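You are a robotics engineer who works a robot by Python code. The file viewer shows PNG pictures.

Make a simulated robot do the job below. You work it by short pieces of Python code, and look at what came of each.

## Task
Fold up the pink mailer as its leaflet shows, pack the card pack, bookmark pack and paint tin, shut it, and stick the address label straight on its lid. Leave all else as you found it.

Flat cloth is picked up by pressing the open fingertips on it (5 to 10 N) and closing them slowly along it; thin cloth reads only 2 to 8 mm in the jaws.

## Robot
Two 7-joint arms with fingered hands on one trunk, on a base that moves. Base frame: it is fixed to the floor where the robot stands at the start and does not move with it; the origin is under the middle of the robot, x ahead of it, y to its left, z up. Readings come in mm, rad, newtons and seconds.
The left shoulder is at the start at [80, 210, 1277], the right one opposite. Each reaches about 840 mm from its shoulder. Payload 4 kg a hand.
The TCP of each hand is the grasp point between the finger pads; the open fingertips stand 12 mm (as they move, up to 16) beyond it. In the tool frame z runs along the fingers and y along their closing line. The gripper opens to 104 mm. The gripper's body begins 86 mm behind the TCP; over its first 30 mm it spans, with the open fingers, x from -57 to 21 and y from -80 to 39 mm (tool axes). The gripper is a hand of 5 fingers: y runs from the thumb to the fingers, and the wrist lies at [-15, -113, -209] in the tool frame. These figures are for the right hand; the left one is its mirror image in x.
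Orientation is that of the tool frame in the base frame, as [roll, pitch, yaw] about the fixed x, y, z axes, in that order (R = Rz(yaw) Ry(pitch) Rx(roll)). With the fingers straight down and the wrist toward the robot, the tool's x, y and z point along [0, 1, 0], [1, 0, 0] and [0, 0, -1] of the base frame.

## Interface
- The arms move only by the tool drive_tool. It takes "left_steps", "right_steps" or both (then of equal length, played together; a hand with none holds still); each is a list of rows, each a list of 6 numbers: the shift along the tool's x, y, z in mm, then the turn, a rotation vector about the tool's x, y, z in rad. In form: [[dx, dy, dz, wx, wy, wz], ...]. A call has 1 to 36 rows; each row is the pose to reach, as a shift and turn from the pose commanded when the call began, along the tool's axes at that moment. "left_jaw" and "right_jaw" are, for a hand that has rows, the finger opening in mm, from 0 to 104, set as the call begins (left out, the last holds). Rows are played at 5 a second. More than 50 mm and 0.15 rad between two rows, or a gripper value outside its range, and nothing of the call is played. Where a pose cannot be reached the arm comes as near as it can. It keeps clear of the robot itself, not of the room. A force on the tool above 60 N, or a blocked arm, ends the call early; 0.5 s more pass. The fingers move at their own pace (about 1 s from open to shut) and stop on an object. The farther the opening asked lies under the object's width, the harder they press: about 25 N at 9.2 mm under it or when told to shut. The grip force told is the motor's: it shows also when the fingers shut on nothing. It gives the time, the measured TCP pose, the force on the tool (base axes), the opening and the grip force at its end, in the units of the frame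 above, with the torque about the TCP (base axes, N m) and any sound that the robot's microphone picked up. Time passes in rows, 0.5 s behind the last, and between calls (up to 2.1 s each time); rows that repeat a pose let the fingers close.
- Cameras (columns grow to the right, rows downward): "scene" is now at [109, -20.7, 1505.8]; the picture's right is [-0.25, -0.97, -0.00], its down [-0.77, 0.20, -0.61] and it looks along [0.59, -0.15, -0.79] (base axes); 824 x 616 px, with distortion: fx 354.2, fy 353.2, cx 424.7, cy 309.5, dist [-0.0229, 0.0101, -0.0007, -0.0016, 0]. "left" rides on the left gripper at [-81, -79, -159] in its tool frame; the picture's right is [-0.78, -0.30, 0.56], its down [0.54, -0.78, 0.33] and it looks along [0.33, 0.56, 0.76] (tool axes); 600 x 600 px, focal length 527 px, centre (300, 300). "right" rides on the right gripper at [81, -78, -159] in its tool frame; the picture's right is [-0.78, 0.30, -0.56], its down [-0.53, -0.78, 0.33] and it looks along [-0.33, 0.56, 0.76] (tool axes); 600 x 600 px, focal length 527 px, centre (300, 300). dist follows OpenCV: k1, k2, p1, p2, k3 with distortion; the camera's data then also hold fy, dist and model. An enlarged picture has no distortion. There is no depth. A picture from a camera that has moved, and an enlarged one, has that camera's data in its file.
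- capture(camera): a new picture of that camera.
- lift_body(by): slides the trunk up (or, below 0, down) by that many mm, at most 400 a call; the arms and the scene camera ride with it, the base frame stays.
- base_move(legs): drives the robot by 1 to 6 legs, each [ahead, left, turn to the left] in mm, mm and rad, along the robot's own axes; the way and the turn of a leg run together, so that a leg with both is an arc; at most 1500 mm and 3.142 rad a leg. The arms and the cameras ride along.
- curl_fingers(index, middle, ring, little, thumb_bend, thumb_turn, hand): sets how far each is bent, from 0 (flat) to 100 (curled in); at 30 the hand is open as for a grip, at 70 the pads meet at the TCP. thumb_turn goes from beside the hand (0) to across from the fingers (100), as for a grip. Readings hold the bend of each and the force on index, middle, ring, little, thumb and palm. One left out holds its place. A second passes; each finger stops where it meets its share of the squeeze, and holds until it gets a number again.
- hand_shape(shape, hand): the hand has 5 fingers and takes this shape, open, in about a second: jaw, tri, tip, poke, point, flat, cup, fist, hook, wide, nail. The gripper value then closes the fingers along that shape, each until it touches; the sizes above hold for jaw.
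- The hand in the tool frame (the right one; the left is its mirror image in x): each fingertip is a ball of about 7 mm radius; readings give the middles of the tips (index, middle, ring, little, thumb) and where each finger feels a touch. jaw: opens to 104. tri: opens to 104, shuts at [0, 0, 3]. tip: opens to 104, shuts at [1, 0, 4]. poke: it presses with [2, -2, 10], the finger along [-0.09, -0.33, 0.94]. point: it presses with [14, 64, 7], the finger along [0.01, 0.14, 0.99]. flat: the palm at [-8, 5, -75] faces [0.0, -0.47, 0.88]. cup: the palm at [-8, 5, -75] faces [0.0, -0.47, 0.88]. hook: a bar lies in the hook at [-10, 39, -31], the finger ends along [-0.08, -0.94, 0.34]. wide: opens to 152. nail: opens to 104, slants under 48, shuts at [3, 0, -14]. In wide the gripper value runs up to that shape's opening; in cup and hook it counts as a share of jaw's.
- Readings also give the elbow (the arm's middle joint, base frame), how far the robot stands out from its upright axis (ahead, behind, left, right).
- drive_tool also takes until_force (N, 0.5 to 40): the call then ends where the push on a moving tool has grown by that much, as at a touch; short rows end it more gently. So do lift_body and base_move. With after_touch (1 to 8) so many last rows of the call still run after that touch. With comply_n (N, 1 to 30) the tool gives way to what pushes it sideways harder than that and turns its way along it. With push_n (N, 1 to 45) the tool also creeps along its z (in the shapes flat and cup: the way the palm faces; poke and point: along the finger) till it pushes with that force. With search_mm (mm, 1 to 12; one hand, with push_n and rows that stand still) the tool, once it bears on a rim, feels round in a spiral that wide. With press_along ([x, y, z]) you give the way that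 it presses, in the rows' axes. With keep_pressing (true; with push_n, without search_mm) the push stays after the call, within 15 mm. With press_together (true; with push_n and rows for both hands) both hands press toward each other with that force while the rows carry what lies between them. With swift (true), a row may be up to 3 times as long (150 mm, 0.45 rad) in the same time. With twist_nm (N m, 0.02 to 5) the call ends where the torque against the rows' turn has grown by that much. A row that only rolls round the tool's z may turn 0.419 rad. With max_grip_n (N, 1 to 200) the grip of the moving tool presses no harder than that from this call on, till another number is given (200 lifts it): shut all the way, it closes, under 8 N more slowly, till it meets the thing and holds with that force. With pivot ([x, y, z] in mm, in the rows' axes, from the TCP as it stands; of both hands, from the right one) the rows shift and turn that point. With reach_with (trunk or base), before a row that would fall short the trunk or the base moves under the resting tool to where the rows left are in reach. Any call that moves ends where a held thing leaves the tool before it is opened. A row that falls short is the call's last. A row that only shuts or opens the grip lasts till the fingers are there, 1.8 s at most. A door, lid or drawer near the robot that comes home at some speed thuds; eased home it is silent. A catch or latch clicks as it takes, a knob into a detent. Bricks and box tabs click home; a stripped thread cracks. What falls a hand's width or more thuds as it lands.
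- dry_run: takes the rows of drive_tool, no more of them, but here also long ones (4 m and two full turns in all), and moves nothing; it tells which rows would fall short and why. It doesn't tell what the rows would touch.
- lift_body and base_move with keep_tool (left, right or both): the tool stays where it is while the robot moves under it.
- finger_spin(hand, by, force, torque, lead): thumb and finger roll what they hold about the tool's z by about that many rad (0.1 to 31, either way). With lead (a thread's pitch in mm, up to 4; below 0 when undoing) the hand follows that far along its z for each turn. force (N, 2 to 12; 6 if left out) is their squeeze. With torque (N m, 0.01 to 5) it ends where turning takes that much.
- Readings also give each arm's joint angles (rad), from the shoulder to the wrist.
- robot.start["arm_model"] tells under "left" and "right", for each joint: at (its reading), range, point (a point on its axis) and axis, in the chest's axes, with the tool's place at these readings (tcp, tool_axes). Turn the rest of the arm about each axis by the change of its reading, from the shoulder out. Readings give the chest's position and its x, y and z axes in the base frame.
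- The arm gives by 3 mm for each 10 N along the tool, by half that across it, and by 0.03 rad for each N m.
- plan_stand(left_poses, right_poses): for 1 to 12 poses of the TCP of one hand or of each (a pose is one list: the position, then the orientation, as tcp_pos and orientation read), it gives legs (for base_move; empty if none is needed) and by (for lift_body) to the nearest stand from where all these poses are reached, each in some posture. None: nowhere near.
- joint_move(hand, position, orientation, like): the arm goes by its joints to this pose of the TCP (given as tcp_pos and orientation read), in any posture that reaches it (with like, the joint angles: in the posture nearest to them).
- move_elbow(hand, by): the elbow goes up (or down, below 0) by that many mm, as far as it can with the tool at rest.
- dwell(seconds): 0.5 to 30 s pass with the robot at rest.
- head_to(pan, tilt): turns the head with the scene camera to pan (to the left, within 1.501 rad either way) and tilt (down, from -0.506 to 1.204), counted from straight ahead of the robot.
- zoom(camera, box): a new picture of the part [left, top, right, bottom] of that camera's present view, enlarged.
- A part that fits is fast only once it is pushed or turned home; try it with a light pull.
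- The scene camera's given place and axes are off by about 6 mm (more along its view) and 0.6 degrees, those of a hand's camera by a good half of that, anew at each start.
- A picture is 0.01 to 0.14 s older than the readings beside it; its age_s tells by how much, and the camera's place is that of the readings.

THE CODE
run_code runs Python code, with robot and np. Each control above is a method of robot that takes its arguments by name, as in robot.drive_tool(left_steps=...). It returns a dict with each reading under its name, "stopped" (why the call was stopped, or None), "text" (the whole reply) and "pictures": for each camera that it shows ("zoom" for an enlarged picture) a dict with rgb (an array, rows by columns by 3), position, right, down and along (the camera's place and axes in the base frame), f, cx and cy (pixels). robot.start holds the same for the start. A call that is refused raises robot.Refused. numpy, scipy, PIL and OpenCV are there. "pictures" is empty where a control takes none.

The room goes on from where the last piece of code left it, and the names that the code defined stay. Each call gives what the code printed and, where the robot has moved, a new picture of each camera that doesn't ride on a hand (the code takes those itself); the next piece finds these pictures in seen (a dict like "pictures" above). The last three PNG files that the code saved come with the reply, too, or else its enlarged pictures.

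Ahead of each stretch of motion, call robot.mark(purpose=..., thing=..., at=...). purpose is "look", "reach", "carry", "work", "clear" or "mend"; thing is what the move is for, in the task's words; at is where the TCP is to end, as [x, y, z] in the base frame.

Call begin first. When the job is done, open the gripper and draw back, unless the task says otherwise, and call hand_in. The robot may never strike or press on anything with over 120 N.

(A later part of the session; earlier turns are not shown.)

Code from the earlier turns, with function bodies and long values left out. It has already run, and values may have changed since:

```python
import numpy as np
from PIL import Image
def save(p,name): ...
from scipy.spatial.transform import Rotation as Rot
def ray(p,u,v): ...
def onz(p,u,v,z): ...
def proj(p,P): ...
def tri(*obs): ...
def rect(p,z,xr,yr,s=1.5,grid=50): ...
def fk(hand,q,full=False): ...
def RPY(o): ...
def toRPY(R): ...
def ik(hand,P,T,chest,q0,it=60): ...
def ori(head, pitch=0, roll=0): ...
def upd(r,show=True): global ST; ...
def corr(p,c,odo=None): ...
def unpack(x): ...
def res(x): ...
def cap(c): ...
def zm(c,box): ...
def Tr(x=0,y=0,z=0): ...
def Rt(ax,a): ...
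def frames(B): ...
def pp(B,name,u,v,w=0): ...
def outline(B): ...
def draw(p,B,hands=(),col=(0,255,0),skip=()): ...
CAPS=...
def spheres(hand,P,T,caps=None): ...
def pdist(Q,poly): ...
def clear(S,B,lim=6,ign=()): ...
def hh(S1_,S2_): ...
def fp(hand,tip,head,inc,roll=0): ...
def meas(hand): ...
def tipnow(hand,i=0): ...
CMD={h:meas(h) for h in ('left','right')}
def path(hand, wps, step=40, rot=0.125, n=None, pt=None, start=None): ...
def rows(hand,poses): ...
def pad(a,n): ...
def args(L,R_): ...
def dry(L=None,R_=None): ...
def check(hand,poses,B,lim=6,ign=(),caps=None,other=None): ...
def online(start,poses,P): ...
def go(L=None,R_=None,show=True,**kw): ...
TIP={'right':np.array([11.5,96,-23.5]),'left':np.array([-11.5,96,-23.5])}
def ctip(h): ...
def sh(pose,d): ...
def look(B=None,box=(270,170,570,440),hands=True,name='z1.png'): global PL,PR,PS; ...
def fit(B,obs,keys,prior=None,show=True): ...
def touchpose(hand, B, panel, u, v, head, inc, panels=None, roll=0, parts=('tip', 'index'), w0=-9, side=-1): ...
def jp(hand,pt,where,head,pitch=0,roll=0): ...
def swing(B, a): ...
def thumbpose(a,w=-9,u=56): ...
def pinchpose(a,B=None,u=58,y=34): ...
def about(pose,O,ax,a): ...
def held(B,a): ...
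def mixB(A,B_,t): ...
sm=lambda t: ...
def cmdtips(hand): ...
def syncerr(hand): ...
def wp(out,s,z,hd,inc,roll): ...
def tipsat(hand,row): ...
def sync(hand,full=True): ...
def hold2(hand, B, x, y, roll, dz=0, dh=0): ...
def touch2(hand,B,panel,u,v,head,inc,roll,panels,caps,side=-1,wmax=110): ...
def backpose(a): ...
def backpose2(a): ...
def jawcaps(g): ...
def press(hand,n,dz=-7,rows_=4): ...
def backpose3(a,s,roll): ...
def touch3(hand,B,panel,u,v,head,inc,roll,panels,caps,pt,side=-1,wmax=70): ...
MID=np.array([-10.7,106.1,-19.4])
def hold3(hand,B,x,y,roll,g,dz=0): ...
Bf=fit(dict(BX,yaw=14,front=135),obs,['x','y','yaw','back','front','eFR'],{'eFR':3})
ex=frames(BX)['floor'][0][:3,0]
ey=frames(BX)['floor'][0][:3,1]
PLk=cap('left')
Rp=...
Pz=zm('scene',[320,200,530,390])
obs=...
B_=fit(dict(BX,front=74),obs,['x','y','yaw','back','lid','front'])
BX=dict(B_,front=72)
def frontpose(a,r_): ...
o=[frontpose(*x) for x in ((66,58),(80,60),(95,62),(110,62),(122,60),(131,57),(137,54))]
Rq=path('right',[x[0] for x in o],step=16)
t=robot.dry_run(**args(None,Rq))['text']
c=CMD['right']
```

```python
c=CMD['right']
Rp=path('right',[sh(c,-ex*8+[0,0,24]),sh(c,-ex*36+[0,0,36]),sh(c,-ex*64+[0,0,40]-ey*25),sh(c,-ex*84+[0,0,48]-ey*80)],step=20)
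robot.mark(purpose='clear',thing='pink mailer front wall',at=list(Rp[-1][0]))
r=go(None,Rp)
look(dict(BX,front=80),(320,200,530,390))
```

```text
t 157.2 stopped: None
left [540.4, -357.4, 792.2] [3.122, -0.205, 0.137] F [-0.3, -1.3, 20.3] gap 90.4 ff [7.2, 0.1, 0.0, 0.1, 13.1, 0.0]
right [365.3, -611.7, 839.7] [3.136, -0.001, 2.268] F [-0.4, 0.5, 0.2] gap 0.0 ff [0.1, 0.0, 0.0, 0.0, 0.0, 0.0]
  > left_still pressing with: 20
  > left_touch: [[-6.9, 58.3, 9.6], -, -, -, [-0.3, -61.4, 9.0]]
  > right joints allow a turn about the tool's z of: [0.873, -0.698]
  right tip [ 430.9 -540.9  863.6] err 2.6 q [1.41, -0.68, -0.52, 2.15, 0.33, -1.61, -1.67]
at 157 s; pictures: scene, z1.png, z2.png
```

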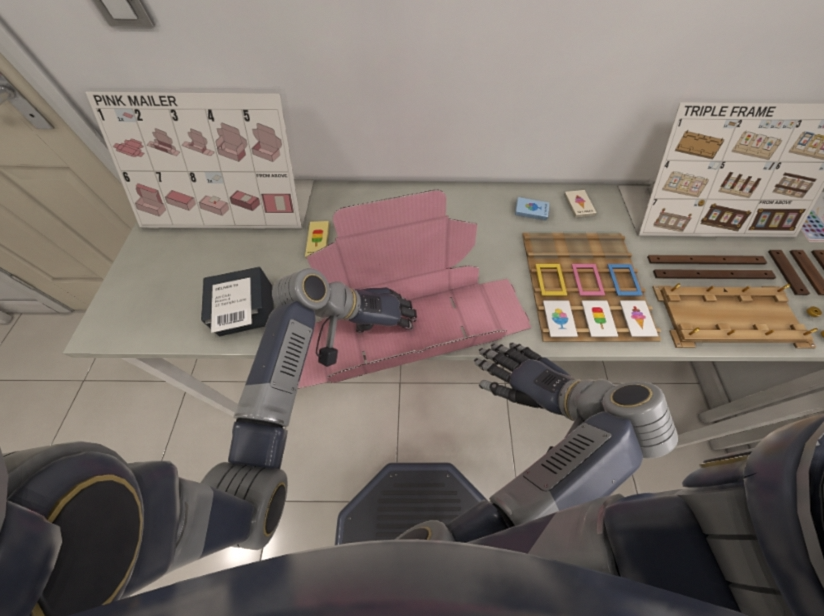

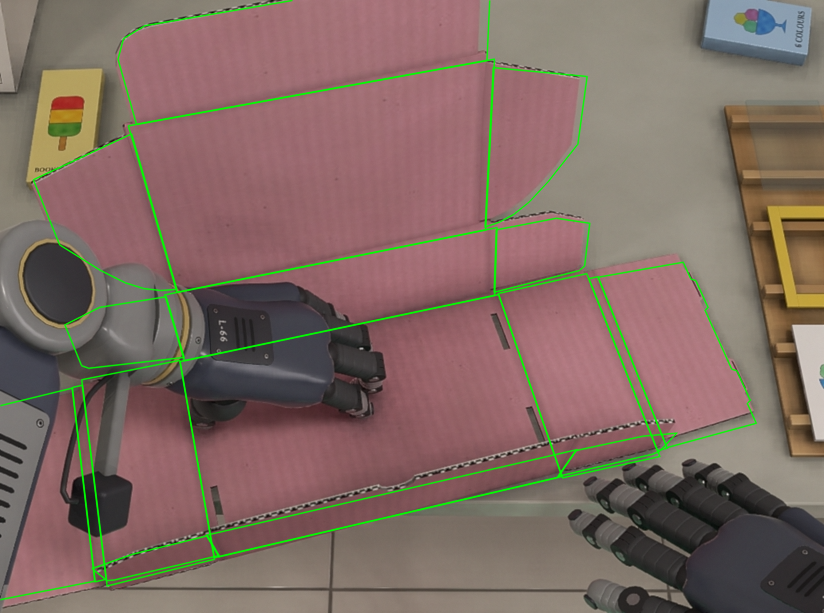

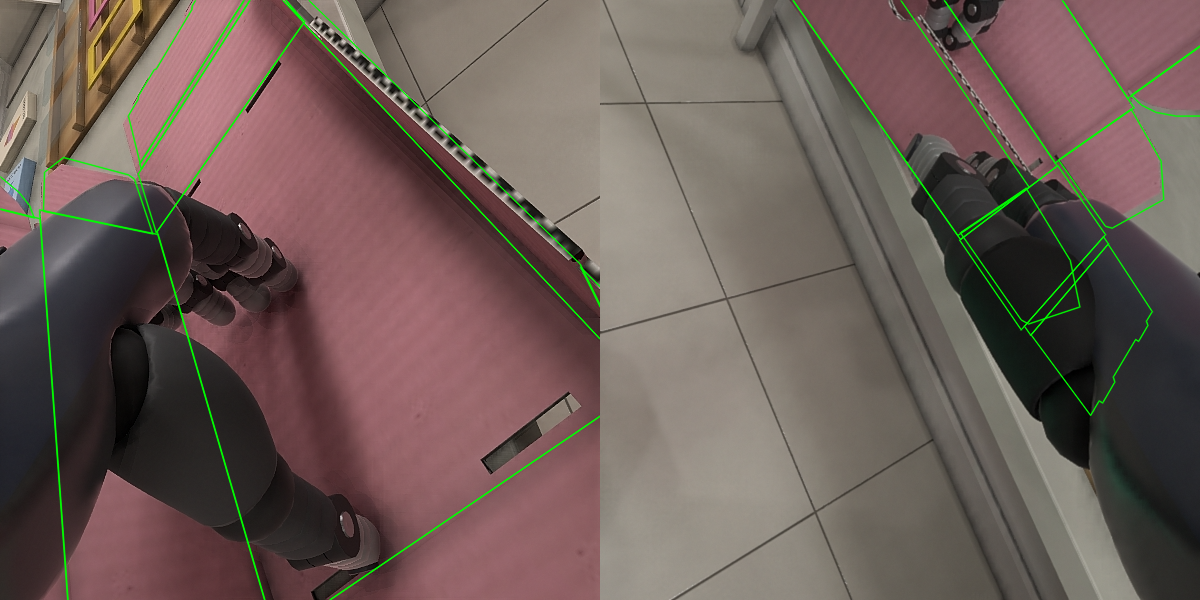

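```python
obs=[(PS,'floor',39,-109.3,500,331),(PS,'floor',-39,109.3,217,500),(PL,'floor',-39,-109.3,263,86),(PL,'floor',-39,109.3,531,434),(PS,'inR',65.5,-68.5,751,413),(PS,'inR',65.5,68.5,678,255),
(PS,'lid',145,-105,485,52),(PS,'lid',145,105,124,126),(PS,'wingL',59.5,119,33,182),(PS,'wingR',59.5,119,578,76),(PS,'eBR',70,50,583,218),
(PS,'front',68,10.5,413,481),(PS,'front',68,-10.5,379,489),(PS,'eFR',70,50,674,423),(PL,'front',68,10.5,0,0)][:-1]
BX=fit(dict(BX,front=86,yaw=15.3,eBR=0),obs,['x','y','yaw','back','lid','front'])
robot.mark(purpose='reach',thing='pink mailer front right ear',at=list(pp(BX,'eFR',52,28,-10)))
r=upd(robot.hand_shape(shape='point',hand='right'),False)
r=upd(robot.curl_fingers(index=0,hand='right'),False)
TIP['right']=np.array([11.8,96.5,-24.5])
def earpose(hand,B,name,e,lean,hd,inc,u=52,v=27):
    wall='front' if name[1]=='F' else 'back'
    B2=dict(B,**{name:e,wall:B[wall]+lean})
    return touch3(hand,B2,name,u,v,B['yaw']+hd,inc,0,[name],CAPS['long'],np.abs(TIP[hand])*[1,1,-1])+(B2,)
E=[-8,6,22,40,58,76,94,110,124,134,141]
lean=lambda e:np.interp(e,[-8,10,60,100,140],[0,3,2,-3,-9])
oF=[earpose('right',BX,'eFR',e,lean(e),np.interp(e,[0,140],[45,72]),np.interp(e,[0,140],[55,64])) for e in E]
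for e,x in zip(E,oF): print(e,np.round(x[0][0]+x[0][1]@TIP['right']),x[1])
ign=[(a,b) for a in ('tip','index') for b in ('eFR','eBR','eFL','eBL')]
check('right',[x[0] for x in oF],[x[2] for x in oF],8,ign)
B2=dict(BX,eFR=72)
oB=[earpose('right',B2,'eBR',e,lean(e)+np.interp(e,[0,20,70,120],[0,4,4,0]),np.interp(e,[0,40,140],[72,68,42]),np.interp(e,[0,140],[58,62]),u=np.interp(e,[0,50],[58,52])) for e in E]
for e,x in zip(E,oB): print(e,np.round(x[0][0]+x[0][1]@TIP['right']),x[1])
check('right',[x[0] for x in oB],[x[2] for x in oB],8,ign)
SL=spheres('left',*meas('left'),jawcaps(90)); print([hh(SL,spheres('right',*x[0])) for x in (oF[-1],oB[-1])])
```

```text
{'x': 544.9, 'y': -414.0, 'yaw': 15.7, 'back': 75.4, 'lid': 9.8, 'front': 82.3} res [1.3 5.  2.9 4.  1.9 0.8 1.3 0.5 2.5 4.3 0.5 0.4 0.3 0.7]
-8 [ 499. -596.  808.] ('index', 'eFR', [57.0, 39.0])
6 [ 513. -594.  810.] ('tip', 'eFR', [53.0, 26.0])
22 [ 527. -589.  811.] ('tip', 'eFR', [53.0, 26.0])
40 [ 540. -579.  812.] ('tip', 'eFR', [52.0, 26.0])
58 [ 549. -565.  814.] ('tip', 'eFR', [52.0, 26.0])
76 [ 552. -549.  816.] ('tip', 'eFR', [52.0, 26.0])
94 [ 550. -533.  819.] ('tip', 'eFR', [52.0, 26.0])
110 [ 544. -520.  820.] ('tip', 'eFR', [51.0, 26.0])
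124 [ 536. -510.  821.] ('tip', 'eFR', [51.0, 27.0])
134 [ 529. -504.  821.] ('tip', 'eFR', [51.0, 27.0])
141 [ 523. -500.  820.] ('tip', 'eFR', [51.0, 27.0])
right 11 rows; near: {} 
-8 [ 696. -545.  802.] ('index', 'eBR', [72.0, 54.0])
6 [ 677. -555.  808.] ('index', 'eBR', [70.0, 49.0])
22 [ 656. -558.  811.] ('index', 'eBR', [69.0, 50.0])
40 [ 637. -554.  814.] ('index', 'eBR', [59.0, 38.0])
58 [ 622. -545.  816.] ('index', 'eBR', [58.0, 38.0])
76 [ 611. -533.  819.] ('tip', 'eBR', [52.0, 26.0])
94 [ 605. -518.  822.] ('tip', 'eBR', [52.0, 26.0])
110 [ 605. -503.  825.] ('tip', 'eBR', [52.0, 26.0])
124 [ 607. -490.  825.] ('tip', 'eBR', [52.0, 26.0])
134 [ 610. -481.  824.] ('tip', 'eBR', [52.0, 26.0])
141 [ 613. -475.  823.] ('tip', 'eBR', [51.0, 26.0])
right 11 rows; near: {} 
[(73, 'fing', 'tip'), (62, 'fing', 'tip')]
at 159 s; pictures: scene
```

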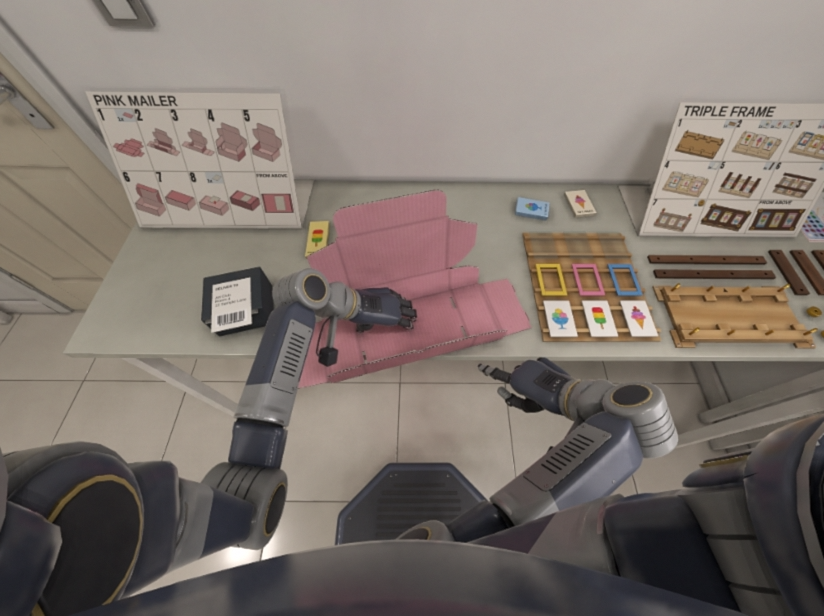

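```python
Rp=path('right',[sh(oF[0][0],(-22,-8,12)),oF[0][0]],step=30)+path('right',[x[0] for x in oF[1:]],start=oF[0][0],step=17)
check('right',Rp[:6],BX,6)
t=robot.dry_run(**args(None,Rp))['text']; print(t); assert t.startswith('every')
robot.mark(purpose='work',thing='pink mailer front right ear',at=list(Rp[-1][0]))
r=go(None,Rp)
look(oF[-1][2],(320,200,530,390))
```

```text
right 6 rows; near: {} 
every row is in reach
right fingertips at the last pose, as now bent (base frame): [[525.0, -514.0, 814.0], [542.0, -565.0, 904.0], [558.0, -566.0, 909.0], [570.0, -564.0, 913.0], [516.0, -552.0, 857.0]]
t 163.6 stopped: None
left [540.6, -357.4, 792.2] [3.121, -0.205, 0.137] F [0.3, 0.3, 20.3] gap 91.5 ff [8.4, 0.0, 0.0, 0.0, 12.1, 0.1]
right [533.9, -594.1, 854.3] [-2.518, 0.002, 3.1] F [0.6, -0.6, 0.4] gap 54.6 ff [0.4, 0.0, 0.1, 0.0, 0.0, 0.1]
  > left_still pressing with: 20
  > left_touch: [[-8.0, 56.6, 10.4], -, -, -, [0.7, -61.0, 8.4]]
  > right_touch: [[16.6, 107.6, -30.0], -, -, -, -]
  > right joints allow a turn about the tool's z of: [4.014, -2.269]
  right tip [ 526.3 -496.5  819.6] err 4.0 q [0.51, 0.7, -1.14, 1.44, 0.65, -1.73, -0.88]
at 164 s; pictures: scene, z1.png, z2.png
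```

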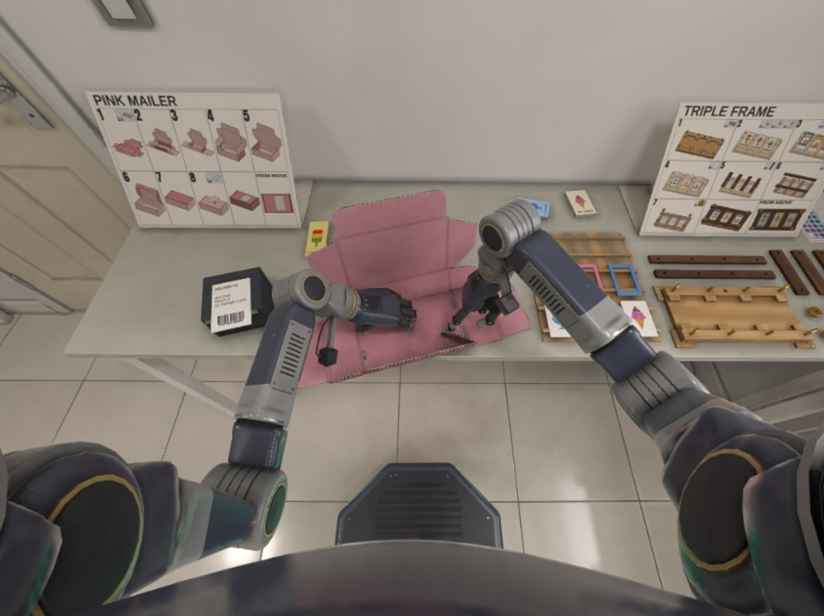

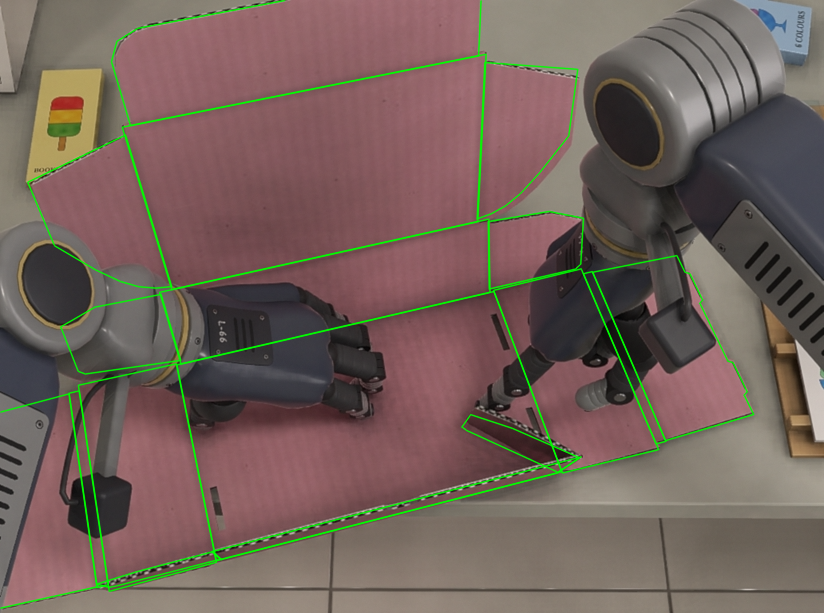

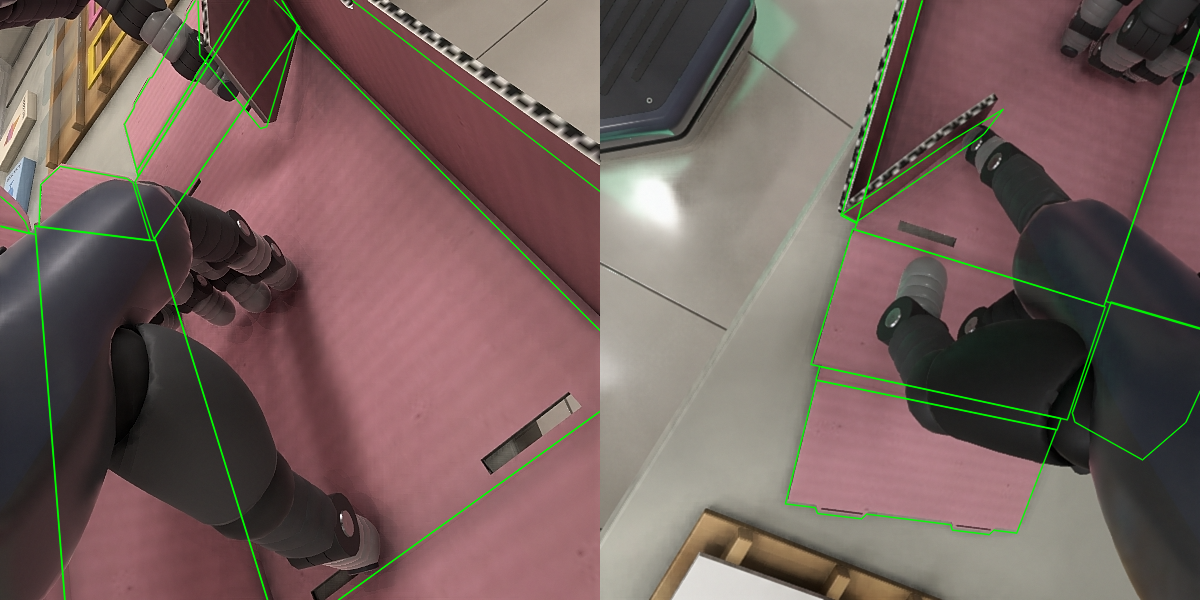

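```python
r=upd(robot.dwell(seconds=2),False)
def fl(hand,B,x,y,h,hd,inc,roll=0): return fp(hand,pp(B,'floor',x,y,h),B['yaw']+hd,inc,roll)
Rp=path('right',[fl('right',BX,-10,-110,42,72,63),fl('right',BX,5,-160,42,72,61),fl('right',BX,60,-208,34,72,59),fl('right',BX,108,-205,25,72,58),oB[0][0]],step=28)
check('right',Rp[2:],dict(BX,eFR=72),8)
t=robot.dry_run(**args(None,Rp+[x[0] for x in oB]))['text']; print(t); assert t.startswith('every')
robot.mark(purpose='reach',thing='pink mailer rear right ear',at=list(Rp[-1][0]))
r=go(None,Rp)
look(dict(BX,eFR=72),(320,200,530,390))
```

```text
right 8 rows; near: {('tip', 'eFR'): (4.6, 0), ('index', 'eFR'): (5.5, 0)} 
every row is in reach
right fingertips at the last pose, as now bent (base frame): [[617.0, -483.0, 819.0], [596.0, -543.0, 905.0], [609.0, -551.0, 910.0], [621.0, -556.0, 914.0], [581.0, -516.0, 858.0]]
t 169.1 stopped: None
left [540.7, -357.7, 792.1] [3.121, -0.205, 0.137] F [-0.6, 0.5, 19.9] gap 90.5 ff [7.8, 0.1, 0.0, 0.1, 12.6, 0.0]
right [705.9, -642.2, 825.2] [-2.617, 0.002, 3.102] F [0.4, 0.3, -0.8] gap 50.5 ff [0.0, 0.0, 0.1, 0.0, 0.0, 0.0]
  > left_still pressing with: 20
  > left_touch: [[-8.1, 58.0, 10.0], -, -, -, [0.1, -60.3, 8.9]]
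  > right joints allow a turn about the tool's z of: [2.618, 0.0]
  right tip [ 697.4 -546.5  799.4] err 4.3 q [0.13, 1.11, -0.86, 0.35, 0.89, -1.33, -1.42]
at 169 s; pictures: scene, z1.png, z2.png
```

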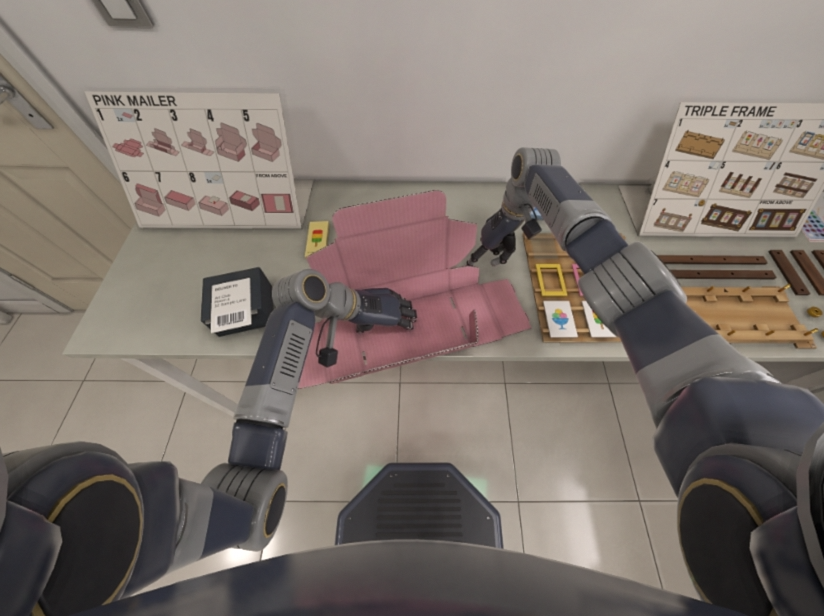

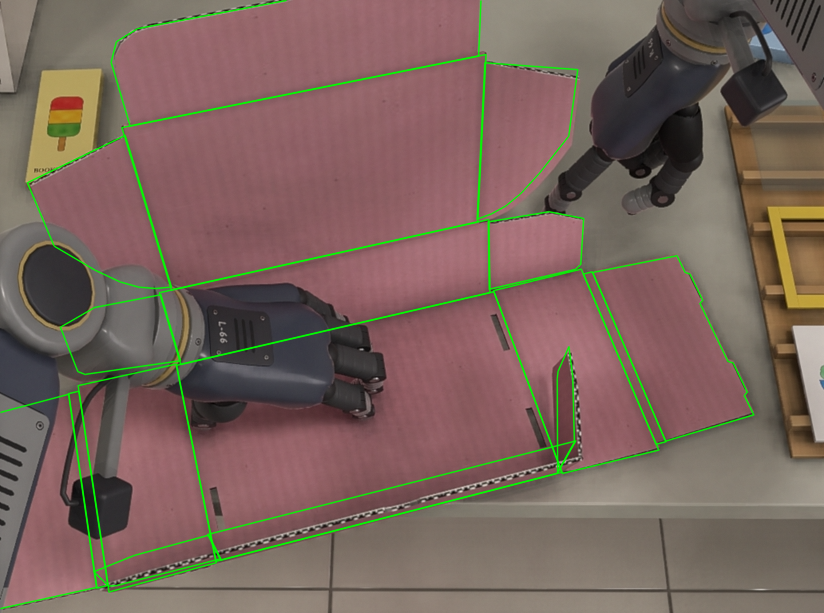

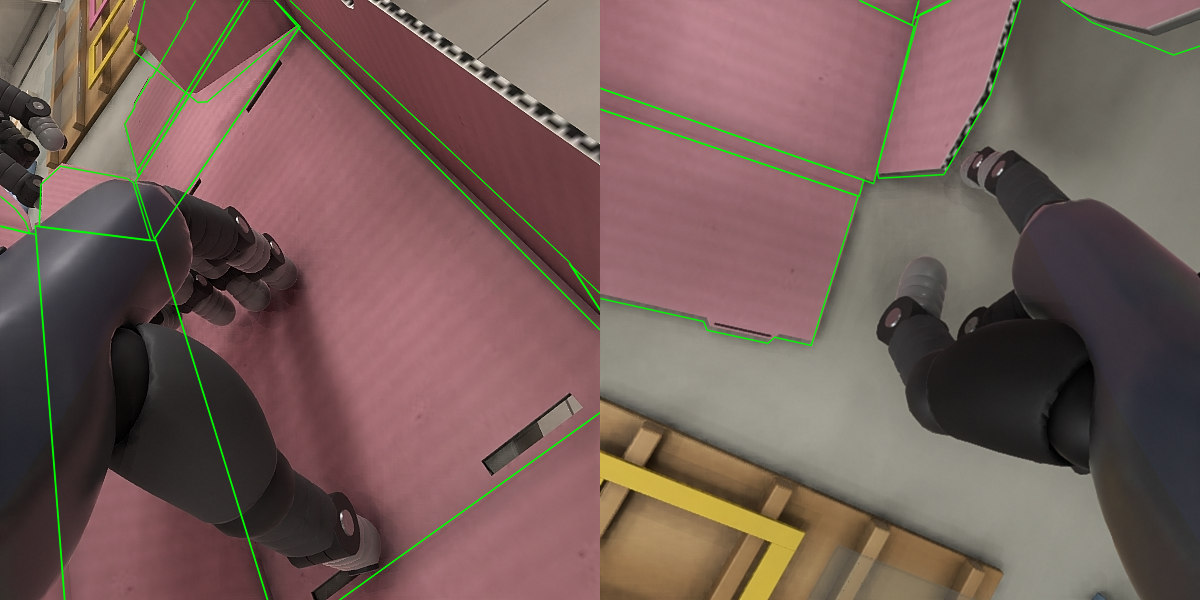

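```python
BX=dict(BX,eFR=70,front=73,back=77,lid=8)
E=[6,22,40,58,76,94,110,124,134,142]
leanb=lambda e:np.interp(e,[0,20,70,110,140],[2,7,6,0,-3])
oB=[earpose('right',BX,'eBR',e,leanb(e),np.interp(e,[0,40,140],[72,68,42]),np.interp(e,[0,140],[58,62]),u=np.interp(e,[0,50],[58,53]),v=np.interp(e,[40,100],[27,15])) for e in E]
print([np.round(x[0][0]+x[0][1]@TIP['right']) for x in oB])
Rp=path('right',[x[0] for x in oB],step=17)
robot.mark(purpose='work',thing='pink mailer rear right ear',at=list(Rp[-1][0]))
r=go(None,Rp)
look(oB[-1][2],(320,180,530,380))
```

```text
[array([ 676., -555.,  808.]), array([ 654., -558.,  811.]), array([ 636., -554.,  813.]), array([ 620., -546.,  811.]), array([ 607., -534.,  809.]), array([ 600., -519.,  809.]), array([ 598., -505.,  809.]), array([ 599., -491.,  810.]), array([ 602., -482.,  809.]), array([ 605., -476.,  808.])]
t 171.6 stopped: None
left [540.5, -357.5, 792.0] [3.121, -0.203, 0.137] F [0.0, 1.1, 20.2] gap 92.0 ff [8.5, 0.0, 0.0, 0.0, 11.7, 0.0]
right [566.6, -561.1, 838.6] [-2.546, -0.003, 2.573] F [0.2, -0.9, 0.2] gap 45.4 ff [0.8, 0.0, 0.0, 0.0, 0.0, 0.0]
  > left_still pressing with: 20
  > left_touch: [[-7.2, 58.0, 9.8], -, -, -, [-0.3, -60.2, 9.2]]
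  > right_touch: [[13.7, 97.1, -20.5], -, -, -, -]
  > right joints allow a turn about the tool's z of: [2.443, -1.222]
  right tip [ 600.5 -481.6  802.9] err 3.7 q [0.33, 0.74, -0.99, 1.22, 0.63, -1.62, -0.43]
at 173 s; pictures: scene, z1.png, z2.png
```

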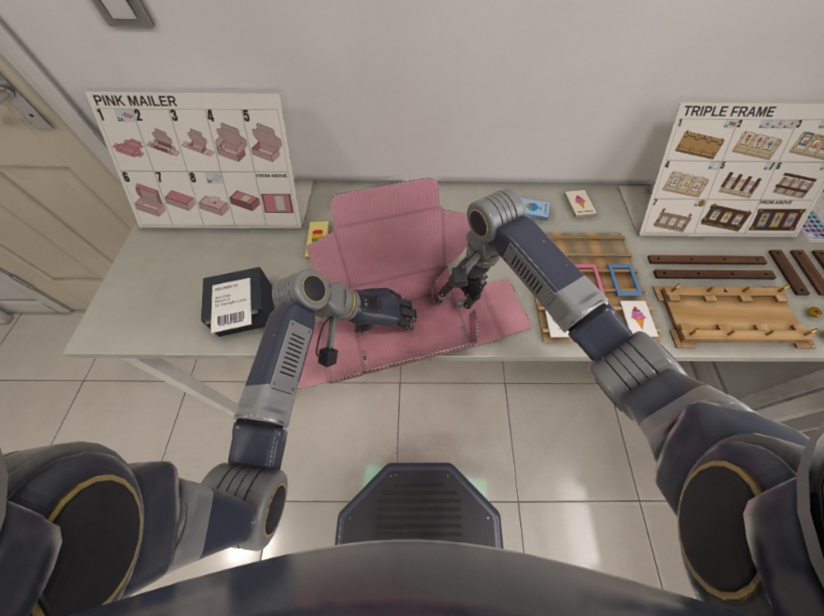

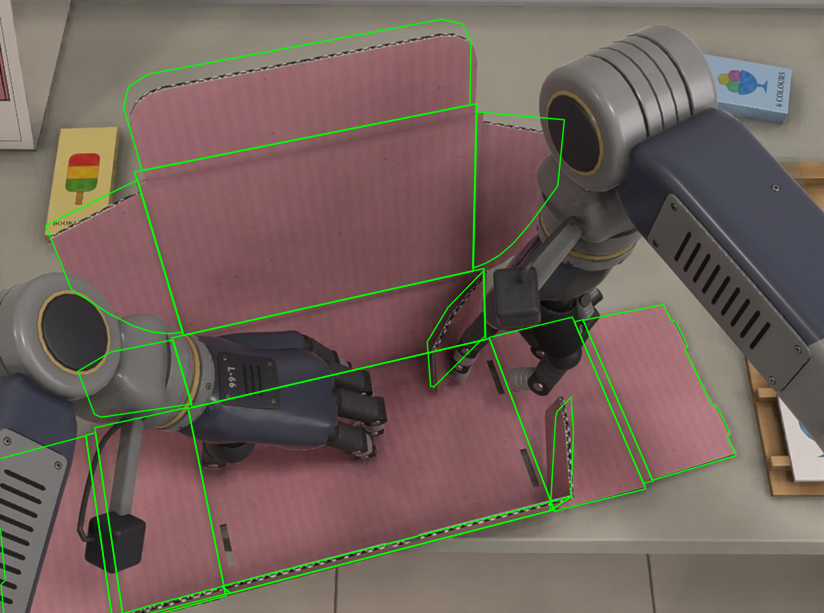

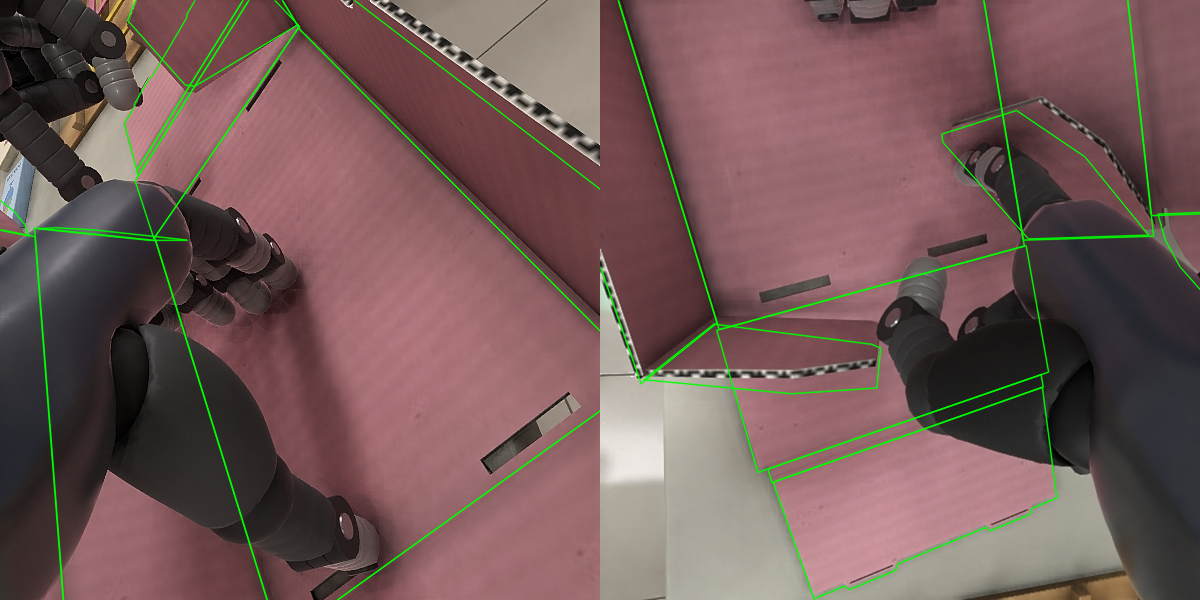

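```python
r=upd(robot.dwell(seconds=8),False); print(r['right_finger forces'])
Rp=path('right',[fl('right',BX,10,-112,28,52,62),fl('right',BX,20,-160,40,60,60),fl('right',BX,5,-200,60,60,58)],step=20)
check('right',Rp[2:],dict(BX,eBR=85),8)
robot.mark(purpose='clear',thing='pink mailer rear right ear',at=list(Rp[-1][0]))
r=go(None,Rp)
look(dict(BX,eBR=80),(320,180,530,380))
```

```text
[0.7, 0.1, 0.0, 0.0, 0.0, 0.0]
right 6 rows; near: {('tip', 'eBR'): (-7.3, 0), ('index', 'eBR'): (-3.9, 0)} 
t 184.8 stopped: None
left [540.6, -357.5, 792.1] [3.119, -0.202, 0.139] F [-0.9, 0.2, 20.6] gap 90.4 ff [8.4, 0.1, 0.0, 0.0, 12.4, 0.0]
right [593.6, -701.8, 866.2] [-2.617, -0.001, 2.895] F [0.8, 0.1, -0.1] gap 50.3 ff [0.0, 0.1, 0.0, 0.0, 0.1, 0.0]
  > left_still pressing with: 20
  > left_touch: [[-7.4, 58.2, 10.3], -, -, -, [-0.4, -60.2, 9.3]]
  > right joints allow a turn about the tool's z of: [3.84, -1.396]
  right tip [ 605.3 -607.3  838.4] err 4.4 q [0.66, 0.83, -0.99, 1.21, 0.78, -1.65, -1.06]
at 185 s; pictures: scene, z1.png, z2.png
```

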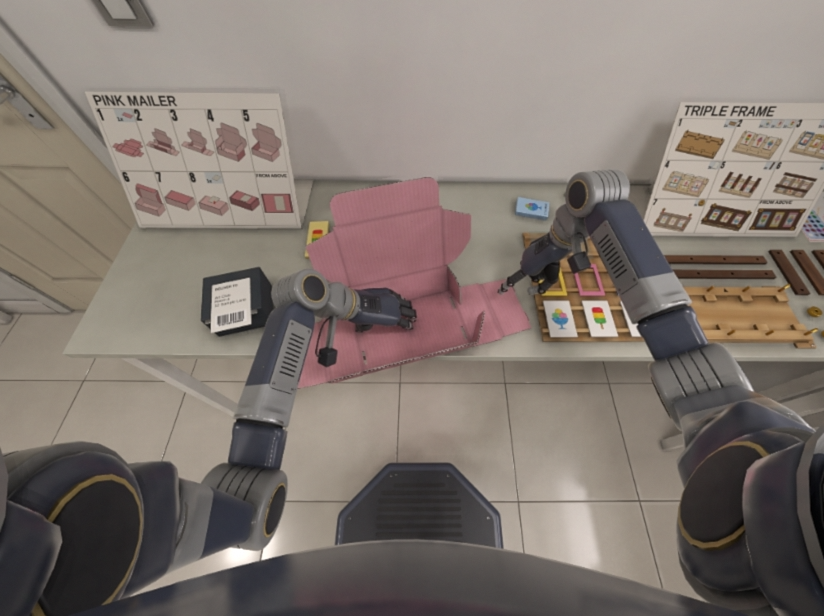

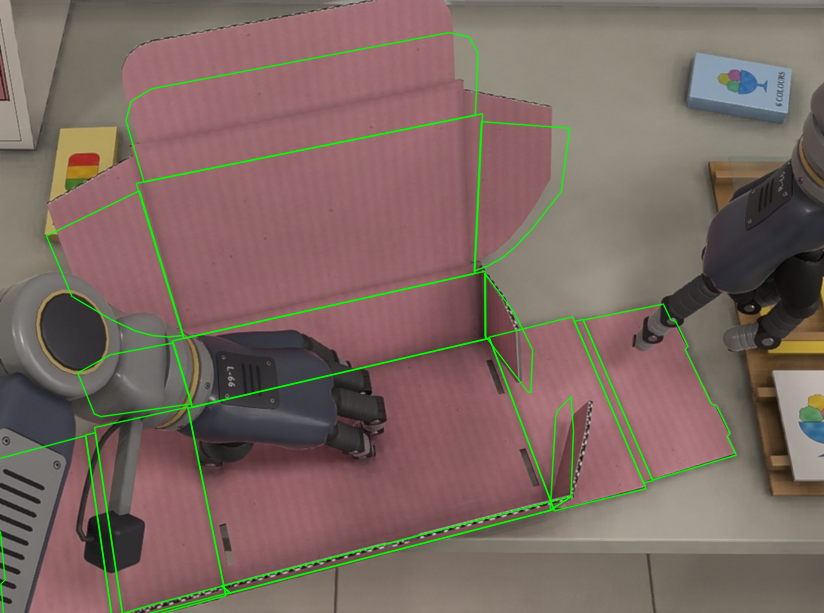

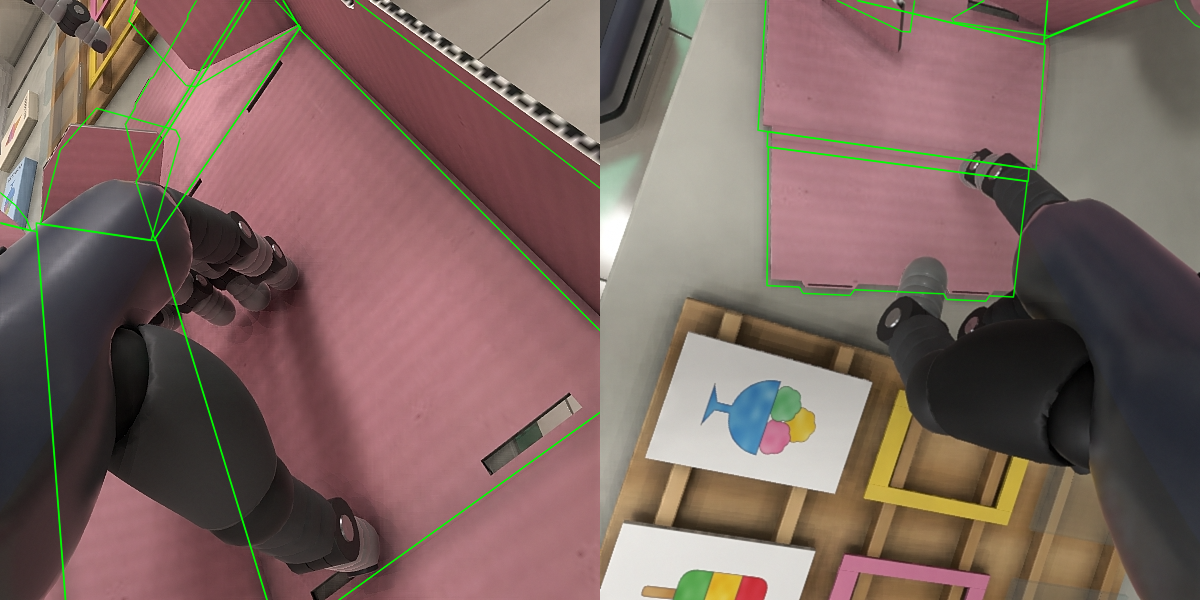

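```python
obs=[(PS,'floor',39,-109.3,496,377),(PS,'floor',-39,-109.3,529,467),(PS,'floor',-39,109.3,226,545),(PS,'inR',65.5,-68.5,734,454),(PS,'inR',65.5,68.5,664,305),(PS,'floor',74,-113,488,338),
(PS,'lid',145,-105,462,80),(PS,'lid',145,105,131,145),(PS,'wingL',59.5,119,48,202),(PS,'wingR',59.5,119,551,106),(PS,'back',68,-113,482,264),(PS,'eBR',70,50,519,328),(PS,'eBR',70,7,521,381),(PS,'eFR',70,50,591,402),(PS,'front',68,113,572,499),(PL,'eBR',70,50,69,125)]
BX=fit(dict(BX,eBR=88,eFR=57,back=69),obs,['x','y','yaw','back','lid','front','eBR','eFR'])
Image.fromarray(draw(PS,BX)).save('z1.png')
E=[48,62,78,94,110,124,134,142]
oF=[earpose('right',BX,'eFR',e,np.interp(e,[50,140],[1,-2]),np.interp(e,[48,140],[66,76]),64,u=53,v=np.interp(e,[48,100],[26,18])) for e in E]
Rp=path('right',[sh(oF[0][0],(-4,-14,8))]+[x[0] for x in oF],step=17)
check('right',[x[0] for x in oF],[x[2] for x in oF],14,[('tip','eFR'),('index','eFR')]); check('right',Rp[:5],BX,12)
dry(None,Rp)
```

```text
{'x': 545.3, 'y': -414.2, 'yaw': 15.6, 'back': 66.4, 'lid': 7.9, 'front': 71.3, 'eBR': 86.0, 'eFR': 59.7} res [0.7 0.8 0.8 2.  0.7 1.5 1.3 0.3 1.8 3.9 2.1 1.4 0.4 0.2 0.9 0.1]
right 8 rows; near: {} 
right 5 rows; near: {} 
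every row is in reach
right fingertips at the last pose, as now bent (base frame): [[524.0, -499.0, 810.0], [547.0, -563.0, 898.0], [563.0, -562.0, 903.0], [575.0, -559.0, 907.0], [520.0, -551.0, 850.0]]
at 185 s; pictures: scene, z1.png
```

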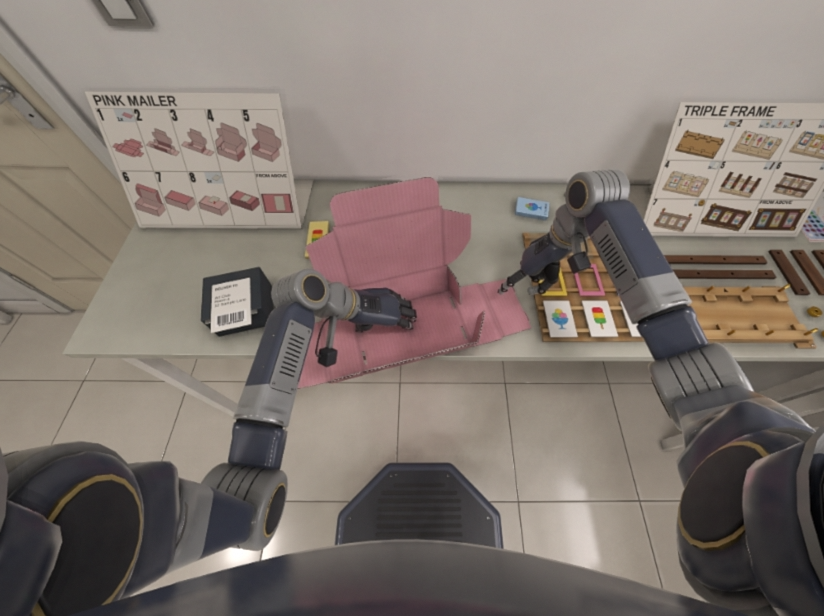

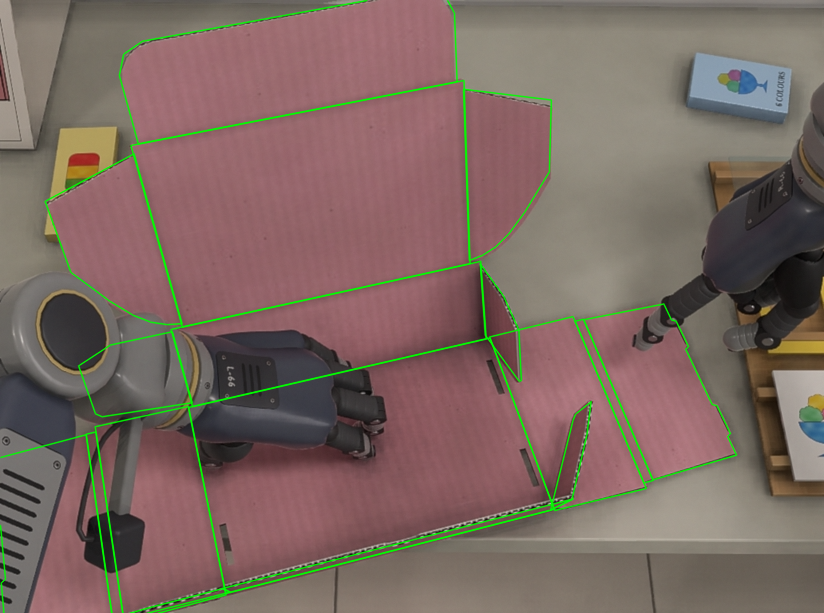

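```python
robot.mark(purpose='work',thing='pink mailer front right ear',at=list(Rp[-1][0]))
r=go(None,Rp,False); print(r['right_finger forces'],tipnow('right'))
r=upd(robot.dwell(seconds=8),False)
BX=dict(BX,eFR=87)
TP=np.abs(TIP['right'])*[1,1,-1]
def backpush(B,a): return touch3('right',dict(B,back=a),'back',22,-98,B['yaw']+76,44,0,['back','eBR'],CAPS['long'],TP)
b0=backpush(BX,60); print(b0[1],backpush(BX,90)[1])
Rp=path('right',[oF[4][0],oF[2][0],fl('right',BX,-22,-165,36,68,62),fl('right',BX,35,-200,38,72,56),fl('right',BX,100,-180,26,75,47),fl('right',BX,104,-130,18,76,44),b0[0]],step=26)
check('right',Rp[4:],BX,14)
t=robot.dry_run(**args(None,Rp))['text']; print(t); assert t.startswith('every')
robot.mark(purpose='reach',thing='pink mailer back wall',at=list(Rp[-1][0]))
r=go(None,Rp)
look(BX,(320,180,530,380))
```

```text
[0.5, 0.0, 0.0, 0.1, 0.0, 0.0] [ 526.3 -497.1  811. ]
('index', 'back', [37.0, -116.0]) ('index', 'back', [42.0, -116.0])
right 9 rows; near: {('index', 'back'): (3.6, 8), ('index', 'eBR'): (4.0, 8), ('tip', 'table'): (2.0, 8), ('tip', 'back'): (12.6, 8), ('palm', 'wingR'): (8.8, 8), ('index', 'table'): (11.4, 8)} 
every row is in reach
right fingertips at the last pose, as now bent (base frame): [[671.0, -479.0, 788.0], [697.0, -570.0, 847.0], [713.0, -571.0, 852.0], [725.0, -570.0, 857.0], [669.0, -543.0, 807.0]]
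t 199.2 stopped: None
left [540.6, -357.4, 792.0] [3.121, -0.202, 0.137] F [-0.1, 0.8, 20.6] gap 90.0 ff [8.0, 0.0, 0.0, 0.0, 12.1, 0.1]
right [687.8, -578.9, 791.6] [-2.855, -0.002, -3.111] F [0.0, 0.3, -0.3] gap 50.6 ff [0.0, 0.0, 0.0, 0.0, 0.0, 0.0]
  > left_still pressing with: 20
  > left_touch: [[-8.1, 58.4, 9.5], -, -, -, [-0.4, -60.6, 9.2]]
  > right joints allow a turn about the tool's z of: [2.793, 0.0]
  right tip [ 673.2 -481.   787.8] err 2.5 q [0.1, 1.03, -0.76, 0.34, 1.04, -1.27, -1.58]
at 199 s; pictures: scene, z1.png, z2.png
```

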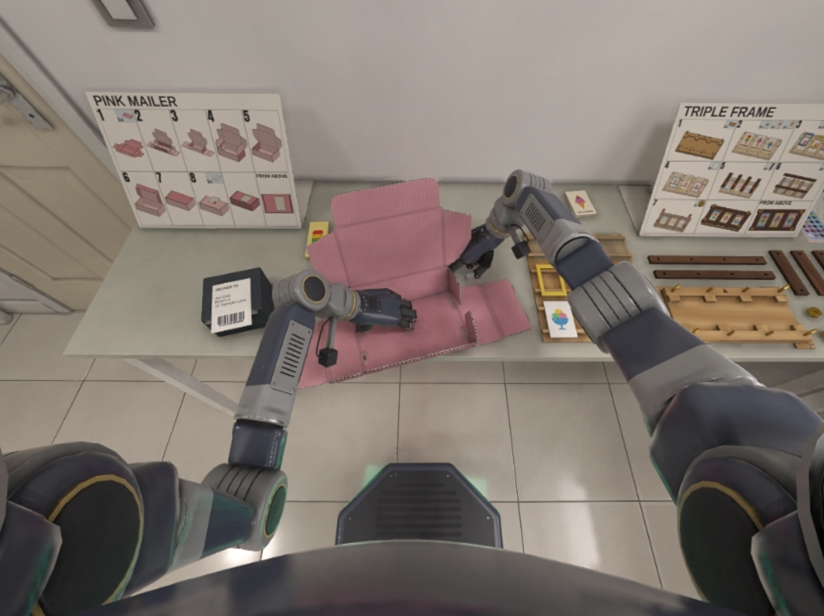

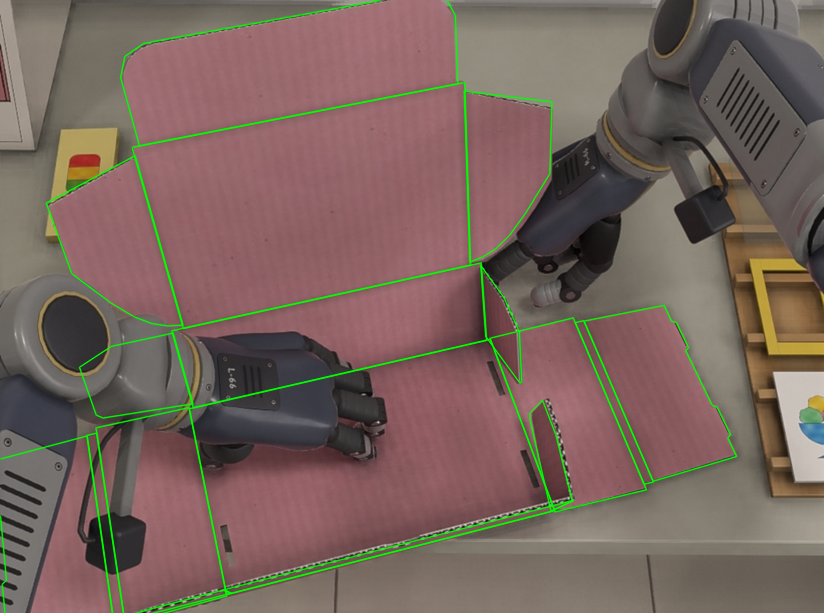

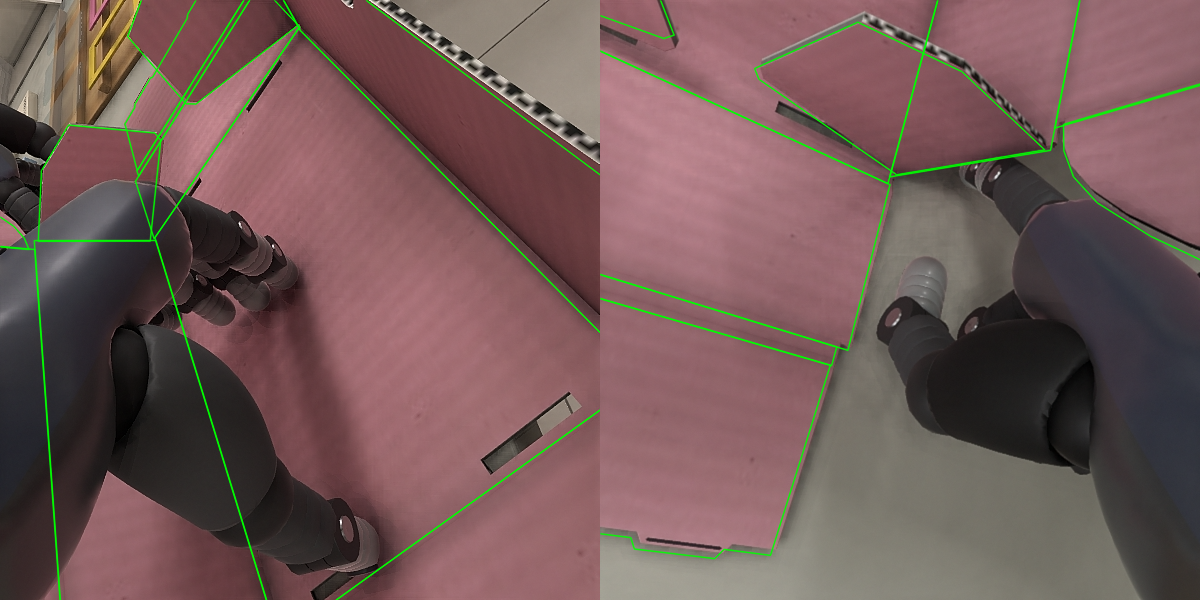

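```python
piv=tipnow('left',4); piv[2]=783
def rotB(B,O,d):
    v=Rot.from_euler('z',d,degrees=True).apply([B['x']-O[0],B['y']-O[1],0]); return dict(B,x=O[0]+v[0],y=O[1]+v[1],yaw=B['yaw']+d)
CMD['left']=meas('left'); c=sh(CMD['left'],(0,0,-4))
ds=[-15.8*sm(t) for t in np.linspace(0,1,9)[1:]]
Rp=[backpush(BX,a)[0] for a in (70,80,87)]+[backpush(rotB(BX,piv,d),88)[0] for d in ds]
Lp=[c]*3+[about(c,piv,(0,0,1),d) for d in ds]
Bn=dict(rotB(BX,piv,ds[-1]),back=88); print(Bn['x'],Bn['y'],Bn['yaw'])
check('left',Lp[-1:],Bn,10,caps=jawcaps(90),other=Rp[-1]); check('right',Rp[-1:],Bn,8)
t=robot.dry_run(**args(Lp,Rp))['text']; print(t); assert t.startswith('every')
robot.mark(purpose='work',thing='pink mailer',at=list(Rp[-1][0]))
r=go(Lp,Rp)
look(Bn,(310,190,520,400))
```

```text
514.883427236859 -412.2885010328996 -0.17165314119597852
left 1 rows; near: {('tip', 'floor'): (-7.1, 0), ('fing', 'floor'): (9.0, 0), ('ttip', 'floor'): (-8.0, 0), ('ttip', 'outL'): (-1.0, 0), ('tip', 'table'): (-5.1, 0), ('ttip', 'table'): (-6.0, 0)} ('other hand', (95, 'lit', 'tip', 0))
right 1 rows; near: {('tip', 'back'): (3.8, 0), ('index', 'back'): (0.0, 0), ('tip', 'eBR'): (7.8, 0), ('index', 'eBR'): (0.6, 0), ('palm', 'wingR'): (2.4, 0)} 
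every row is in reach
left fingertips at the last pose, as now bent (base frame): [[512.0, -409.0, 775.0], [528.0, -410.0, 778.0], [542.0, -412.0, 785.0], [555.0, -413.0, 804.0], [535.0, -304.0, 776.0]]
right fingertips at the last pose, as now bent (base frame): [[604.0, -511.0, 801.0], [602.0, -603.0, 861.0], [617.0, -609.0, 866.0], [629.0, -610.0, 871.0], [583.0, -569.0, 821.0]]
t 201.9 stopped: None
left [526.9, -357.6, 792.1] [3.122, -0.202, -0.129] F [-0.1, 1.0, 27.1] gap 89.9 ff [11.9, 0.9, 0.1, 0.0, 15.1, 0.0]
right [591.6, -612.8, 802.7] [-2.859, 0.0, 2.875] F [2.8, -4.7, -2.3] gap 49.4 ff [5.6, 0.1, 0.1, 0.0, 0.0, 0.0]
  > left_touch: [[-5.6, 58.1, 9.2], [7.0, 54.0, 11.9], -, -, [-2.0, -63.0, 7.5]]
  > right_touch: [[17.6, 87.0, -34.2], -, -, -, -]
  > left joints allow a turn about the tool's z of: [2.618, -4.189]
  > right joints allow a turn about the tool's z of: [3.491, -1.222]
  left tip [ 518.  -409.4  788.8] err 4.4 q [0.21, 0.24, -0.31, 1.4, 0.74, -1.47, -1.68]
  right tip [ 603.3 -515.2  798.6] err 5.8 q [0.57, 0.65, -0.91, 1.17, 0.81, -1.42, -1.08]
at 202 s; pictures: scene, z1.png, z2.png
```

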